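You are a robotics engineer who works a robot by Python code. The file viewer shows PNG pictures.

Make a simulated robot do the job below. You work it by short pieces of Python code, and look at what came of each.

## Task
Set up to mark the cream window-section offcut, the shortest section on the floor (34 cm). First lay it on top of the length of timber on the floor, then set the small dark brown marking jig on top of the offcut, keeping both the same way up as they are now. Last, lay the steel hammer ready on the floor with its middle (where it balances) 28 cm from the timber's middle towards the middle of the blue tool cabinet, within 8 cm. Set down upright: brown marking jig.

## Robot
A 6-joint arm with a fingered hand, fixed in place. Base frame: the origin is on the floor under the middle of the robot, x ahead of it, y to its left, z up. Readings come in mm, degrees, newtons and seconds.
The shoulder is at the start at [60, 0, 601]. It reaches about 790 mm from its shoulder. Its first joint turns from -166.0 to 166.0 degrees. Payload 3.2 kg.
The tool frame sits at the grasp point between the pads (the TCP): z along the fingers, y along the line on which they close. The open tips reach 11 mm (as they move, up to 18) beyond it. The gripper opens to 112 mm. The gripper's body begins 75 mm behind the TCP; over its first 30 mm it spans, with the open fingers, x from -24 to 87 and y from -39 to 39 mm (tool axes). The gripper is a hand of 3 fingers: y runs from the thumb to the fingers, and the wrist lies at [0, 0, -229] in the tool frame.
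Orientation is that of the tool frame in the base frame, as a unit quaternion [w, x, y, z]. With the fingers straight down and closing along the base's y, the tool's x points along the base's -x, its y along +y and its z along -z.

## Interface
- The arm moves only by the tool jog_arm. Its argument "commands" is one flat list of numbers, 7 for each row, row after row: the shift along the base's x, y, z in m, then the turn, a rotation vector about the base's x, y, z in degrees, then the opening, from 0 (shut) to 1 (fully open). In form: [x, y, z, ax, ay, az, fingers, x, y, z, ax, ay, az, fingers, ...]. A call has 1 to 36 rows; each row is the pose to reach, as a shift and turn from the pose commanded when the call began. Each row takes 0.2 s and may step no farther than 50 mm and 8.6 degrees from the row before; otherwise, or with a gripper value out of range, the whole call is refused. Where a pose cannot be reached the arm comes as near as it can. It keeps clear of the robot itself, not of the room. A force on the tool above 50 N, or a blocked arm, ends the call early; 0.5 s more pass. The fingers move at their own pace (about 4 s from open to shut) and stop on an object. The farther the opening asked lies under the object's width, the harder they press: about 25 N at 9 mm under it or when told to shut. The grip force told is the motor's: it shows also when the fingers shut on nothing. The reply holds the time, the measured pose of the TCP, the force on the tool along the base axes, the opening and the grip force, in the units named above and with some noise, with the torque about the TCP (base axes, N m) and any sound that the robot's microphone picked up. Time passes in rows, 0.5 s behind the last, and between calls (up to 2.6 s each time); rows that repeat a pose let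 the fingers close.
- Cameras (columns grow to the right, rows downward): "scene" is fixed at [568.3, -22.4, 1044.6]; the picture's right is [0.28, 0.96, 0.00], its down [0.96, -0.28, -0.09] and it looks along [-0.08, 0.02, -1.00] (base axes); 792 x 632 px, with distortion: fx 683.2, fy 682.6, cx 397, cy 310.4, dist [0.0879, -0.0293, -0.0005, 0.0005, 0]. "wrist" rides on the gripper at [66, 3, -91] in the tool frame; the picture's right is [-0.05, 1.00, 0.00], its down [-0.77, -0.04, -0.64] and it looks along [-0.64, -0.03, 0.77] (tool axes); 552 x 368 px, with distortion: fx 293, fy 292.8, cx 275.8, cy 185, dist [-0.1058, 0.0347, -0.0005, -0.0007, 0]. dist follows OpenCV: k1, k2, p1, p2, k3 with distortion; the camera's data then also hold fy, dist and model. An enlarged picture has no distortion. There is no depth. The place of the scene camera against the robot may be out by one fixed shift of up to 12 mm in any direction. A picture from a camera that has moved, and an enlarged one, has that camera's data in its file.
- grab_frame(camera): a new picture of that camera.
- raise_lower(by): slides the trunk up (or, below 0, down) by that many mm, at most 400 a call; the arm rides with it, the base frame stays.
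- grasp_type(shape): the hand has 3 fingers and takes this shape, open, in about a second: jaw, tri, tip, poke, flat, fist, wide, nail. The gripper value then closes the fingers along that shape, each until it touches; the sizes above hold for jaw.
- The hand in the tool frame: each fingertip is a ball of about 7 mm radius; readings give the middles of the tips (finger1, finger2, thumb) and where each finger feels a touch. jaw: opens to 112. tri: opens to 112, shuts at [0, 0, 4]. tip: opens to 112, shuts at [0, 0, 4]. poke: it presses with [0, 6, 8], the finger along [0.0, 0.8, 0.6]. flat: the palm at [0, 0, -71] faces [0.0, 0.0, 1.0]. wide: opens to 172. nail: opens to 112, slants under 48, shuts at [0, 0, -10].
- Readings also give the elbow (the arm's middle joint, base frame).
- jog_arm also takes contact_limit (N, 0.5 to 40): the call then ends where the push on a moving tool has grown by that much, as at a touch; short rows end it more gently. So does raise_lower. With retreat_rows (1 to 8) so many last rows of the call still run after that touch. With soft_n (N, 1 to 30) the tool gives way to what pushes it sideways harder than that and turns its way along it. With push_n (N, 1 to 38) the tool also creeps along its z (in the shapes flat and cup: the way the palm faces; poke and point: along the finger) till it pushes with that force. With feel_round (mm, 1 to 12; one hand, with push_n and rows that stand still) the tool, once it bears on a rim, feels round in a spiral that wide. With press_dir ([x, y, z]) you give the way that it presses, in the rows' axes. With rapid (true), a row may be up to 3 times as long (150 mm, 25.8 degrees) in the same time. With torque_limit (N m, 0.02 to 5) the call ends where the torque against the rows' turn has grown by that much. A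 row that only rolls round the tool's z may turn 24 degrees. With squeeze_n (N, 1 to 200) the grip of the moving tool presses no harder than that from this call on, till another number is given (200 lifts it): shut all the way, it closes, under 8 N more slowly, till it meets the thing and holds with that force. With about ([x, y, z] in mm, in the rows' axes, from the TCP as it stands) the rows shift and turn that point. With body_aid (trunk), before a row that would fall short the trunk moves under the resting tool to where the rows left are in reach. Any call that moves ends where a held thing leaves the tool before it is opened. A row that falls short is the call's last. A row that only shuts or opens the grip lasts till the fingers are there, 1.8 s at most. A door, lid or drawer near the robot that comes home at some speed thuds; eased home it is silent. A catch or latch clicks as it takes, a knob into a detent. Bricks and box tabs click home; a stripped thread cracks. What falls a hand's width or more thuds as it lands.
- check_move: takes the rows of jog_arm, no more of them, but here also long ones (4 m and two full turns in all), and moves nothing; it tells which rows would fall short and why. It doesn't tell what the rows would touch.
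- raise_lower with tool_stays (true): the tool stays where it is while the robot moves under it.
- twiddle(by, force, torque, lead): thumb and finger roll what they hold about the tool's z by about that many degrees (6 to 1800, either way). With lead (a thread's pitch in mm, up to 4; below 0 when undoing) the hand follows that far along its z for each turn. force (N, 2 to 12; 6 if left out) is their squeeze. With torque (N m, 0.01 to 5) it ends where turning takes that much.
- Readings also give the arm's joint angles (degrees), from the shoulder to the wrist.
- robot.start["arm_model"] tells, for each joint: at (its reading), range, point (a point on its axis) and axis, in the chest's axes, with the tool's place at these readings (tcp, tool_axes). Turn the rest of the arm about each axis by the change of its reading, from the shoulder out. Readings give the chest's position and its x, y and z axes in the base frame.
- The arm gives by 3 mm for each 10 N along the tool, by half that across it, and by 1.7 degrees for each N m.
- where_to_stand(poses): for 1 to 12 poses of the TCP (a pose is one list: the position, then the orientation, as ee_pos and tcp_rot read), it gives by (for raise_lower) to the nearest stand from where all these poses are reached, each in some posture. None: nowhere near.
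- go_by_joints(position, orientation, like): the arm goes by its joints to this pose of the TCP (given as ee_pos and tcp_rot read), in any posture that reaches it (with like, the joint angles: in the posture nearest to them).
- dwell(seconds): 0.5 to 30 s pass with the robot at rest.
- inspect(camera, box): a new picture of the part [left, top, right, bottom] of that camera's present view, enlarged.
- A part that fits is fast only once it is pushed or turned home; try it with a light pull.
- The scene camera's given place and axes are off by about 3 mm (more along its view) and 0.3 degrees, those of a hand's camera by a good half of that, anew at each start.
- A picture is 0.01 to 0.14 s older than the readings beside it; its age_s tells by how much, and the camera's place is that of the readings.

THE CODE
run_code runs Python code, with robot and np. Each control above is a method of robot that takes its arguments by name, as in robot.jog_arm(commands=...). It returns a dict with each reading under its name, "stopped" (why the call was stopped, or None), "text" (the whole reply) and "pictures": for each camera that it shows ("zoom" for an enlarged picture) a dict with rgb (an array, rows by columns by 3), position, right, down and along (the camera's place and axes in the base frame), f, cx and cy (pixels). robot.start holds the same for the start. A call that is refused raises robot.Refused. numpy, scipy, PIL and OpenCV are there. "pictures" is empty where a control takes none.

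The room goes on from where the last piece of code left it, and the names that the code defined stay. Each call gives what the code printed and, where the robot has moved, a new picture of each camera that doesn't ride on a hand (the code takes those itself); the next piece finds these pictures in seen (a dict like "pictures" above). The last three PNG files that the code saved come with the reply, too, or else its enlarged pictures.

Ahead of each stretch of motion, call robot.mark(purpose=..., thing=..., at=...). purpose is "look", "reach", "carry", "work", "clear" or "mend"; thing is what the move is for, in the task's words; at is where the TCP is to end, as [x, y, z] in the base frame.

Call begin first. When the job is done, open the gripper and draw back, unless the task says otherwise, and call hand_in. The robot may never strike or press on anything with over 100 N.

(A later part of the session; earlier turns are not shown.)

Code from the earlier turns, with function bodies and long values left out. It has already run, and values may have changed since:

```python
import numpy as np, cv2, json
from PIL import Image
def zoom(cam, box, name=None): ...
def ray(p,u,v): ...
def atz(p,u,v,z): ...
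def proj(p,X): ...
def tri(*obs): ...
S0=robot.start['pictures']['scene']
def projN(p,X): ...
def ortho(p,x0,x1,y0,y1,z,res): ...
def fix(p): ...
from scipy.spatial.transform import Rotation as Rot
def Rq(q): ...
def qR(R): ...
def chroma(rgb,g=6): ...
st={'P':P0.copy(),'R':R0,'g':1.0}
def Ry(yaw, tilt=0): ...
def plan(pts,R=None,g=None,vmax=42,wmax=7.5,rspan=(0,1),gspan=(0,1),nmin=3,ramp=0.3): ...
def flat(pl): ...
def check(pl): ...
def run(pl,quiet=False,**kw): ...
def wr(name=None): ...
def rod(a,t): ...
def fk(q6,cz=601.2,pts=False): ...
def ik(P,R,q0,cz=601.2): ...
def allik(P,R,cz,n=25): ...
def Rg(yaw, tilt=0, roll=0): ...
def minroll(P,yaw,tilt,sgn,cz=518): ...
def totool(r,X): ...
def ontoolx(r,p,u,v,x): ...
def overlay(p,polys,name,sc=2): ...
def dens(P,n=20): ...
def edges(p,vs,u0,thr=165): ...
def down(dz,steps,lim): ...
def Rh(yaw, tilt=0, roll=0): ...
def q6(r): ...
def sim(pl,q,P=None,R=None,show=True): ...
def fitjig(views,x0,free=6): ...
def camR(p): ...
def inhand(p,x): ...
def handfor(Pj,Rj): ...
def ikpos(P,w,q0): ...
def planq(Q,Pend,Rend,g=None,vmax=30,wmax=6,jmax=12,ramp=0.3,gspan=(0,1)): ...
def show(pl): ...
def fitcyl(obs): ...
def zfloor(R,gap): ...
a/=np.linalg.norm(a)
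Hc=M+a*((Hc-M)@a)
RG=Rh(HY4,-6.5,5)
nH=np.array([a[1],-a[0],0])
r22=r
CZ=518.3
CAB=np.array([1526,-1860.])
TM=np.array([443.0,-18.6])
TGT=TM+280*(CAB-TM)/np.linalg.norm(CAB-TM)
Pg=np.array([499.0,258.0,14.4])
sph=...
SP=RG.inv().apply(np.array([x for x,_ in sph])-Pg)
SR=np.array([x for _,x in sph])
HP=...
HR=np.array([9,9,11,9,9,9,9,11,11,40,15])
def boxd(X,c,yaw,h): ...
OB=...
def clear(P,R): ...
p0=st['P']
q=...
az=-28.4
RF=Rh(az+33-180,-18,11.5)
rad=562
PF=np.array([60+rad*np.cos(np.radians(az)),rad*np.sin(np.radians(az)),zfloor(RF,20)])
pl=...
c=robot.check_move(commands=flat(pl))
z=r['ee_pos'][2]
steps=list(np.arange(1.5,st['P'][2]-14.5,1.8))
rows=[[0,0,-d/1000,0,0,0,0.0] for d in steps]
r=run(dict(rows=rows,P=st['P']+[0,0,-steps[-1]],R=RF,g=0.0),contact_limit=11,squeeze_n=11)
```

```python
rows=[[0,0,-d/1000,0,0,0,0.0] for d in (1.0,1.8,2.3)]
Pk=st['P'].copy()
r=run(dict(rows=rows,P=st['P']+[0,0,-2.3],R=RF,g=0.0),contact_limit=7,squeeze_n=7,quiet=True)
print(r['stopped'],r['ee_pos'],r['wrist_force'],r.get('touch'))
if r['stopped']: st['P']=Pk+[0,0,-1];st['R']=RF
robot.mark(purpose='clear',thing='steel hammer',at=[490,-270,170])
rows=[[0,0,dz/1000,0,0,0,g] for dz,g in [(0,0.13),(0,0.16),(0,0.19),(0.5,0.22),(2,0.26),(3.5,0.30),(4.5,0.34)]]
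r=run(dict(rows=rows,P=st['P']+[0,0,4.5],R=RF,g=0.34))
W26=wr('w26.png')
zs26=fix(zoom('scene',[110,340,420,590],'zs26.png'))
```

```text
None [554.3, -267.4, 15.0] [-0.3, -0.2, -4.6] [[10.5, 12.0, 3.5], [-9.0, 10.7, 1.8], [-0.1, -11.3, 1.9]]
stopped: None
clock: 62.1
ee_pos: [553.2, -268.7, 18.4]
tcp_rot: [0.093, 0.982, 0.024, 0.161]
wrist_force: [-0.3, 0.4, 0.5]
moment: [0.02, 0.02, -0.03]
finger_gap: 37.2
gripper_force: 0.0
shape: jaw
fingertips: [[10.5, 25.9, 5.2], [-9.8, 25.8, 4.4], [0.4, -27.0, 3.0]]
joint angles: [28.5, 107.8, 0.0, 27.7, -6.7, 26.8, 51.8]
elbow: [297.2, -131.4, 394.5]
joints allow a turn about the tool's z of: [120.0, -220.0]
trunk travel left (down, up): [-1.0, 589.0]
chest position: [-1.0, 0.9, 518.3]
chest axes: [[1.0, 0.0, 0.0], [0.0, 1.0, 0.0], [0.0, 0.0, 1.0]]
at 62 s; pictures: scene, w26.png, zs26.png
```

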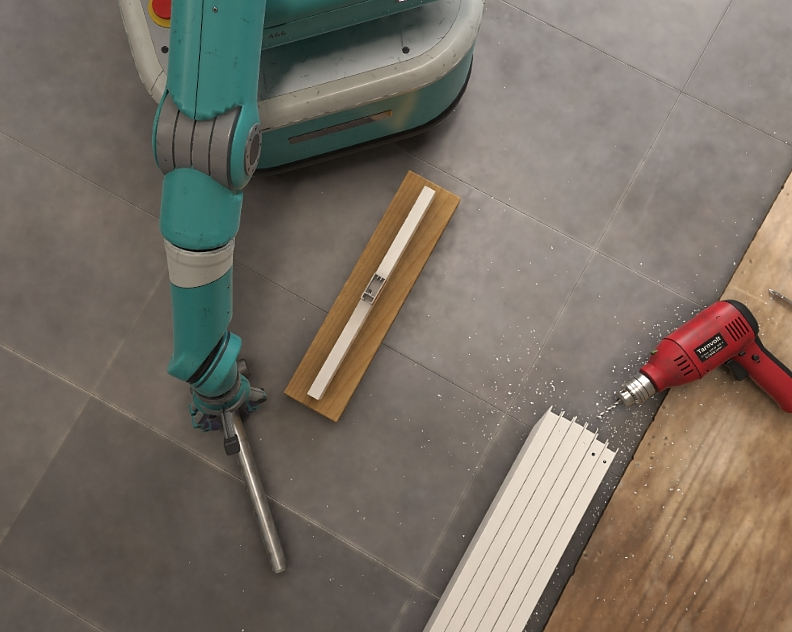

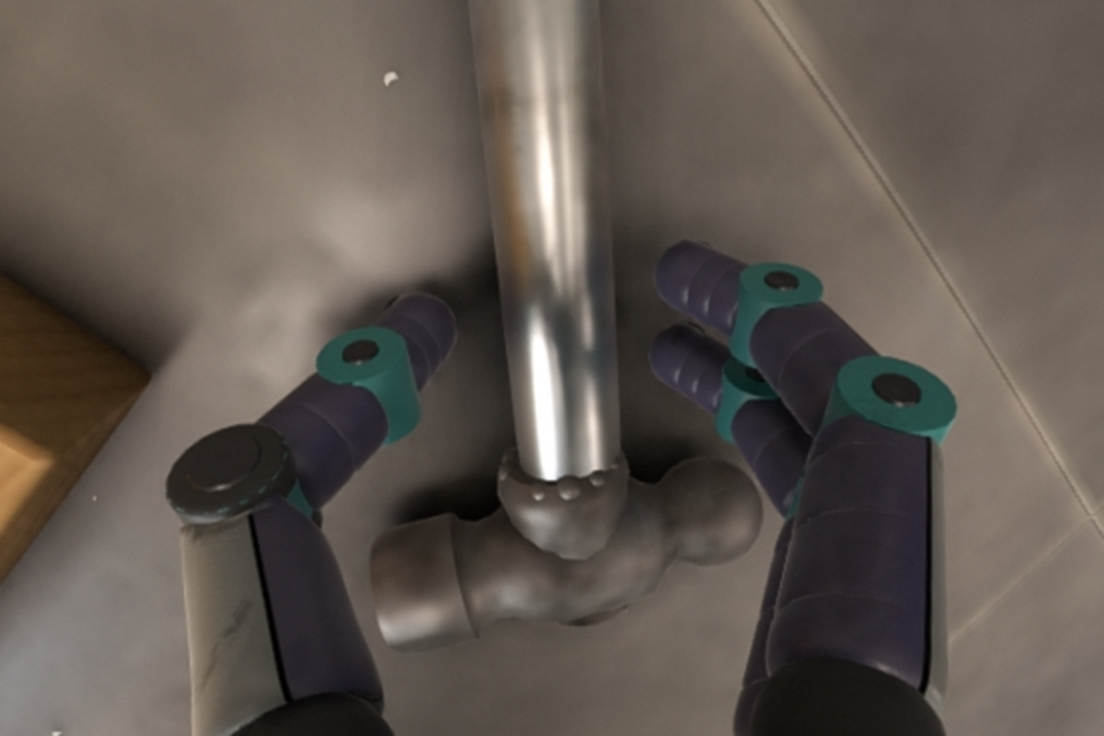

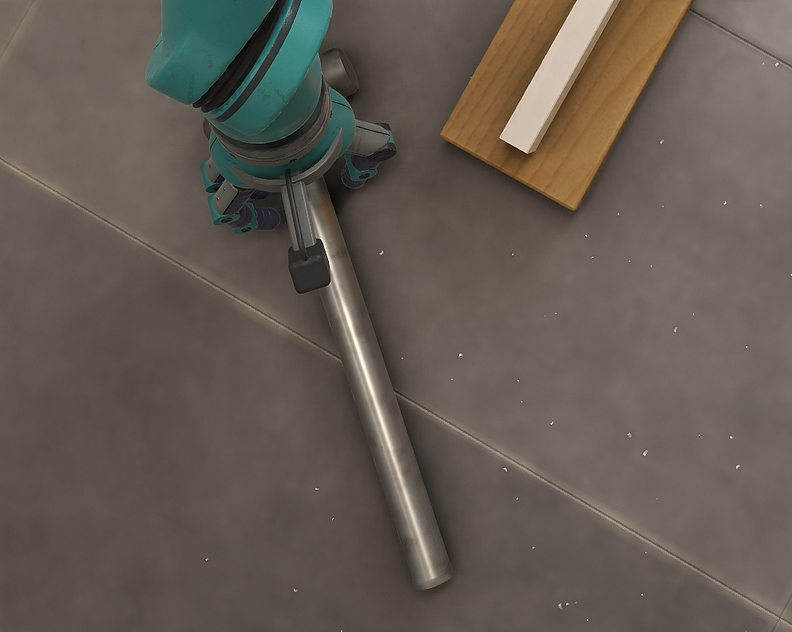

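```python
p0=st['P']
pl=plan([[p0[0],p0[1],150],[450,-265,190]],Rh(az+33-180,0,0),g=1.0,vmax=32,rspan=(0.15,0.9),gspan=(0.4,0.7))
q=sim(pl,q6(r))
c=robot.check_move(commands=flat(pl));print(c['text'])
if 'every row' in c['text']:
    robot.mark(purpose='clear',thing='steel hammer',at=[450,-265,190])
    r=run(pl)
    zs27=fix(zoom('scene',[110,340,420,590],'zs27.png'))
    zs28=fix(zoom('scene',[335,255,415,319],'zs28.png'))
    W27=wr('w27.png')
```

```text
[ 554.32 -267.3    23.66] [ 28.33 106.35  30.02  -6.97  25.89  52.69] 0.0
[ 553.69 -267.29   39.06] [ 28.37 100.65  39.3   -5.93  21.74  53.77] 0.0
[ 550.7  -267.22   64.54] [28.54 93.86 48.24 -5.38 20.57 53.57] 0.0
[ 543.31 -267.06   94.39] [28.97 87.91 52.99 -6.37 26.36 50.89] 0.0
[ 530.96 -266.78  122.53] [29.63 83.05 55.63 -8.33 34.58 47.48] 0.0
[ 513.19 -266.39  147.59] [ 30.56  78.76  58.23 -10.51  42.4   44.06] 0.0
[ 490.48 -265.89  168.26] [ 31.76  74.46  62.58 -12.13  47.34  41.29] 0.0
[ 468.68 -265.41  181.68] [ 32.99  70.5   68.45 -12.49  47.78  39.92] 0.0
[ 454.74 -265.1   188.11] [ 33.88  67.51  73.97 -11.64  44.78  39.88] 0.0
[ 450. -265.  190.] [ 34.19  66.6   75.71 -11.37  43.81  39.84] 0.0
every row is in reach
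fingertips at the last pose, as now bent (base frame): [[461.0, -290.0, 187.0], [441.0, -292.0, 187.0], [447.0, -238.0, 188.0]]
stopped: None
clock: 64.5
ee_pos: [448.8, -265.3, 191.2]
tcp_rot: [-0.002, 0.999, 0.04, 0.0]
wrist_force: [-0.4, 0.1, -0.9]
moment: [0.02, -0.03, -0.01]
finger_gap: 110.6
gripper_force: 0.0
shape: jaw
fingertips: [[10.2, 61.8, 4.1], [-10.1, 63.8, 4.6], [-0.4, -63.4, 3.5]]
joint angles: [34.3, 66.3, 0.0, 76.0, -11.2, 44.1, 39.6]
elbow: [295.4, -161.6, 603.4]
joints allow a turn about the tool's z of: [130.0, -210.0]
trunk travel left (down, up): [-1.0, 589.0]
chest position: [-1.0, 0.9, 518.3]
chest axes: [[1.0, 0.0, 0.0], [0.0, 1.0, 0.0], [0.0, 0.0, 1.0]]
at 64 s; pictures: scene, zs27.png, zs28.png, w27.png
```

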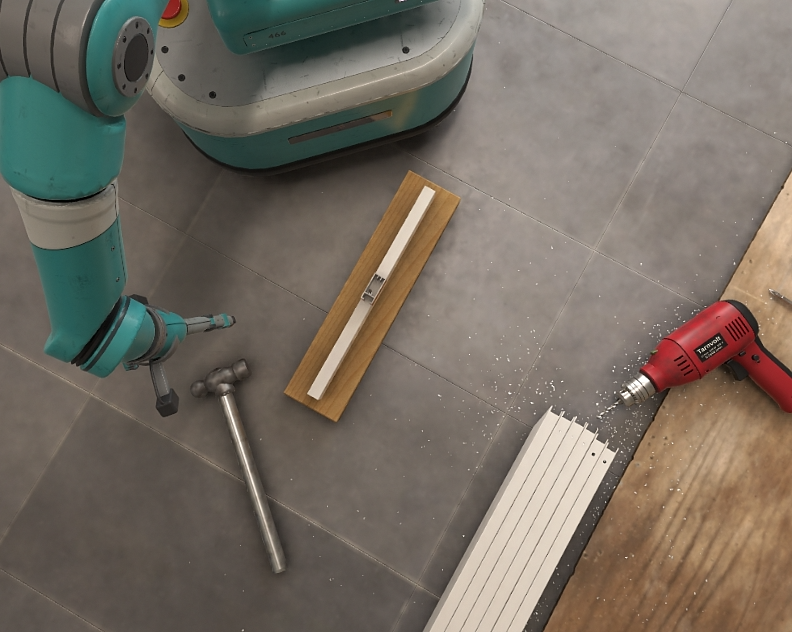

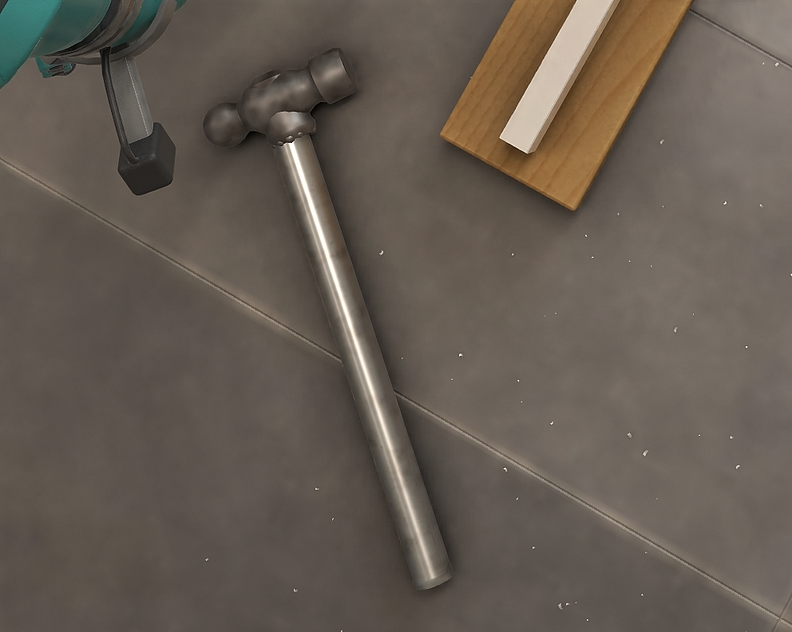

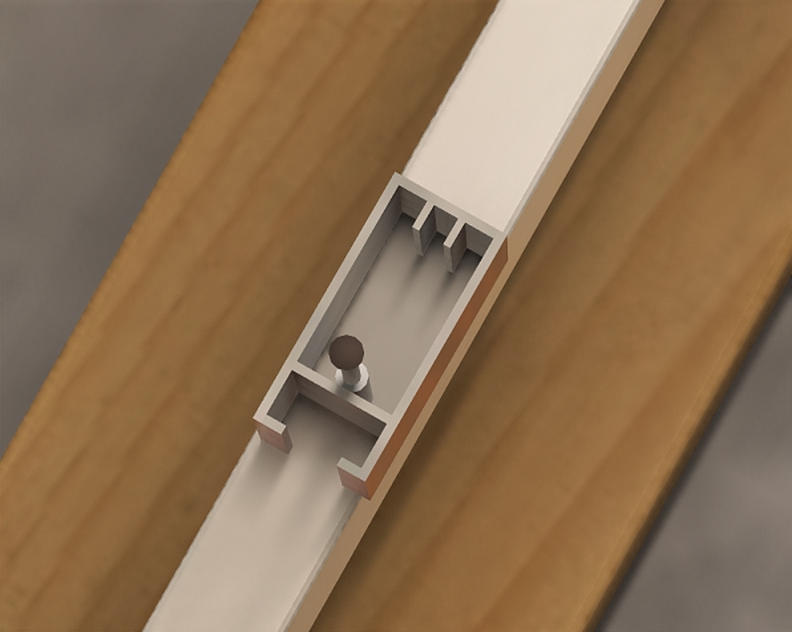

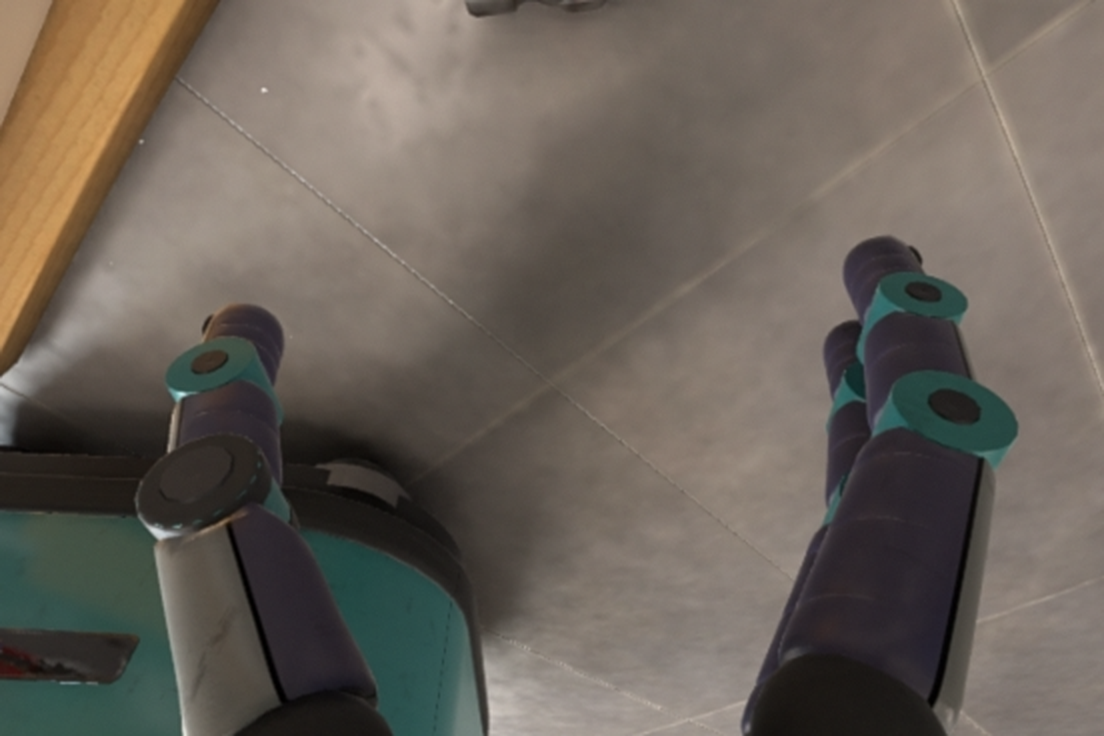

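```python
h=atz(zs27,280,96,15);e=atz(zs27,434,584,11.5);d=(e-h)/np.linalg.norm(e-h);C=h+54*d
v=C[:2]-TM
print('length',np.linalg.norm(e-h),'CoM',C,'from timber',np.linalg.norm(v),np.degrees(np.arctan2(v[1],v[0])),'off target',np.linalg.norm(C[:2]-TGT))
for b in (-63,-59.5,-56): print(b,np.linalg.norm(v-280*np.array([np.cos(np.radians(b)),np.sin(np.radians(b))])))
df=cv2.absdiff(cv2.GaussianBlur(seen['scene']['rgb'],(0,0),1),cv2.GaussianBlur(S0['rgb'],(0,0),1))
Image.fromarray(np.clip(df.astype(int)*4,0,255).astype(np.uint8)).save('diff.png')
```

```text
length 294.0582002084054 CoM [ 551.85 -269.13   14.36] from timber 273.1520100921546 -66.5160407599494 off target 34.34773509912595
-63 18.298254858181643
-59.5 34.52967983402169
-56 51.148022615889246
at 64 s; pictures: diff.png
```

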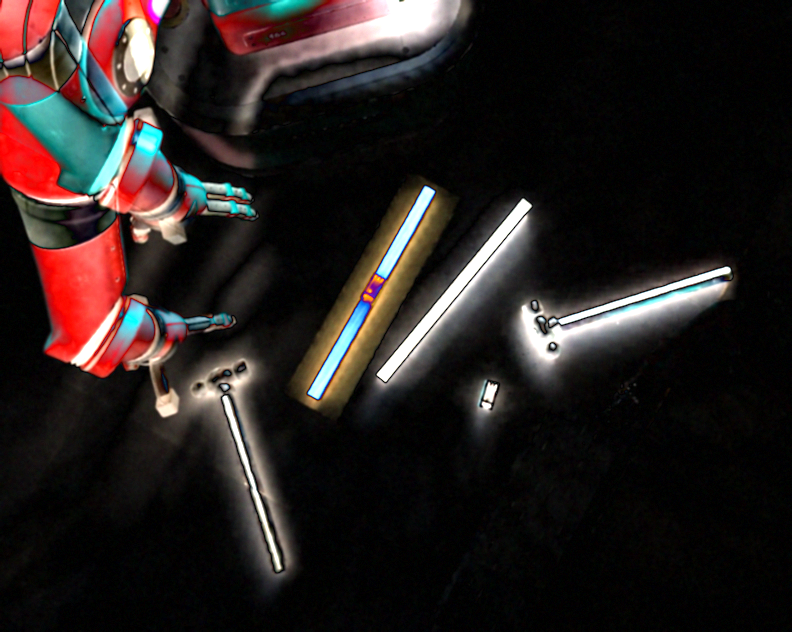

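Request:
hand_in()

```text
Handed in.
```

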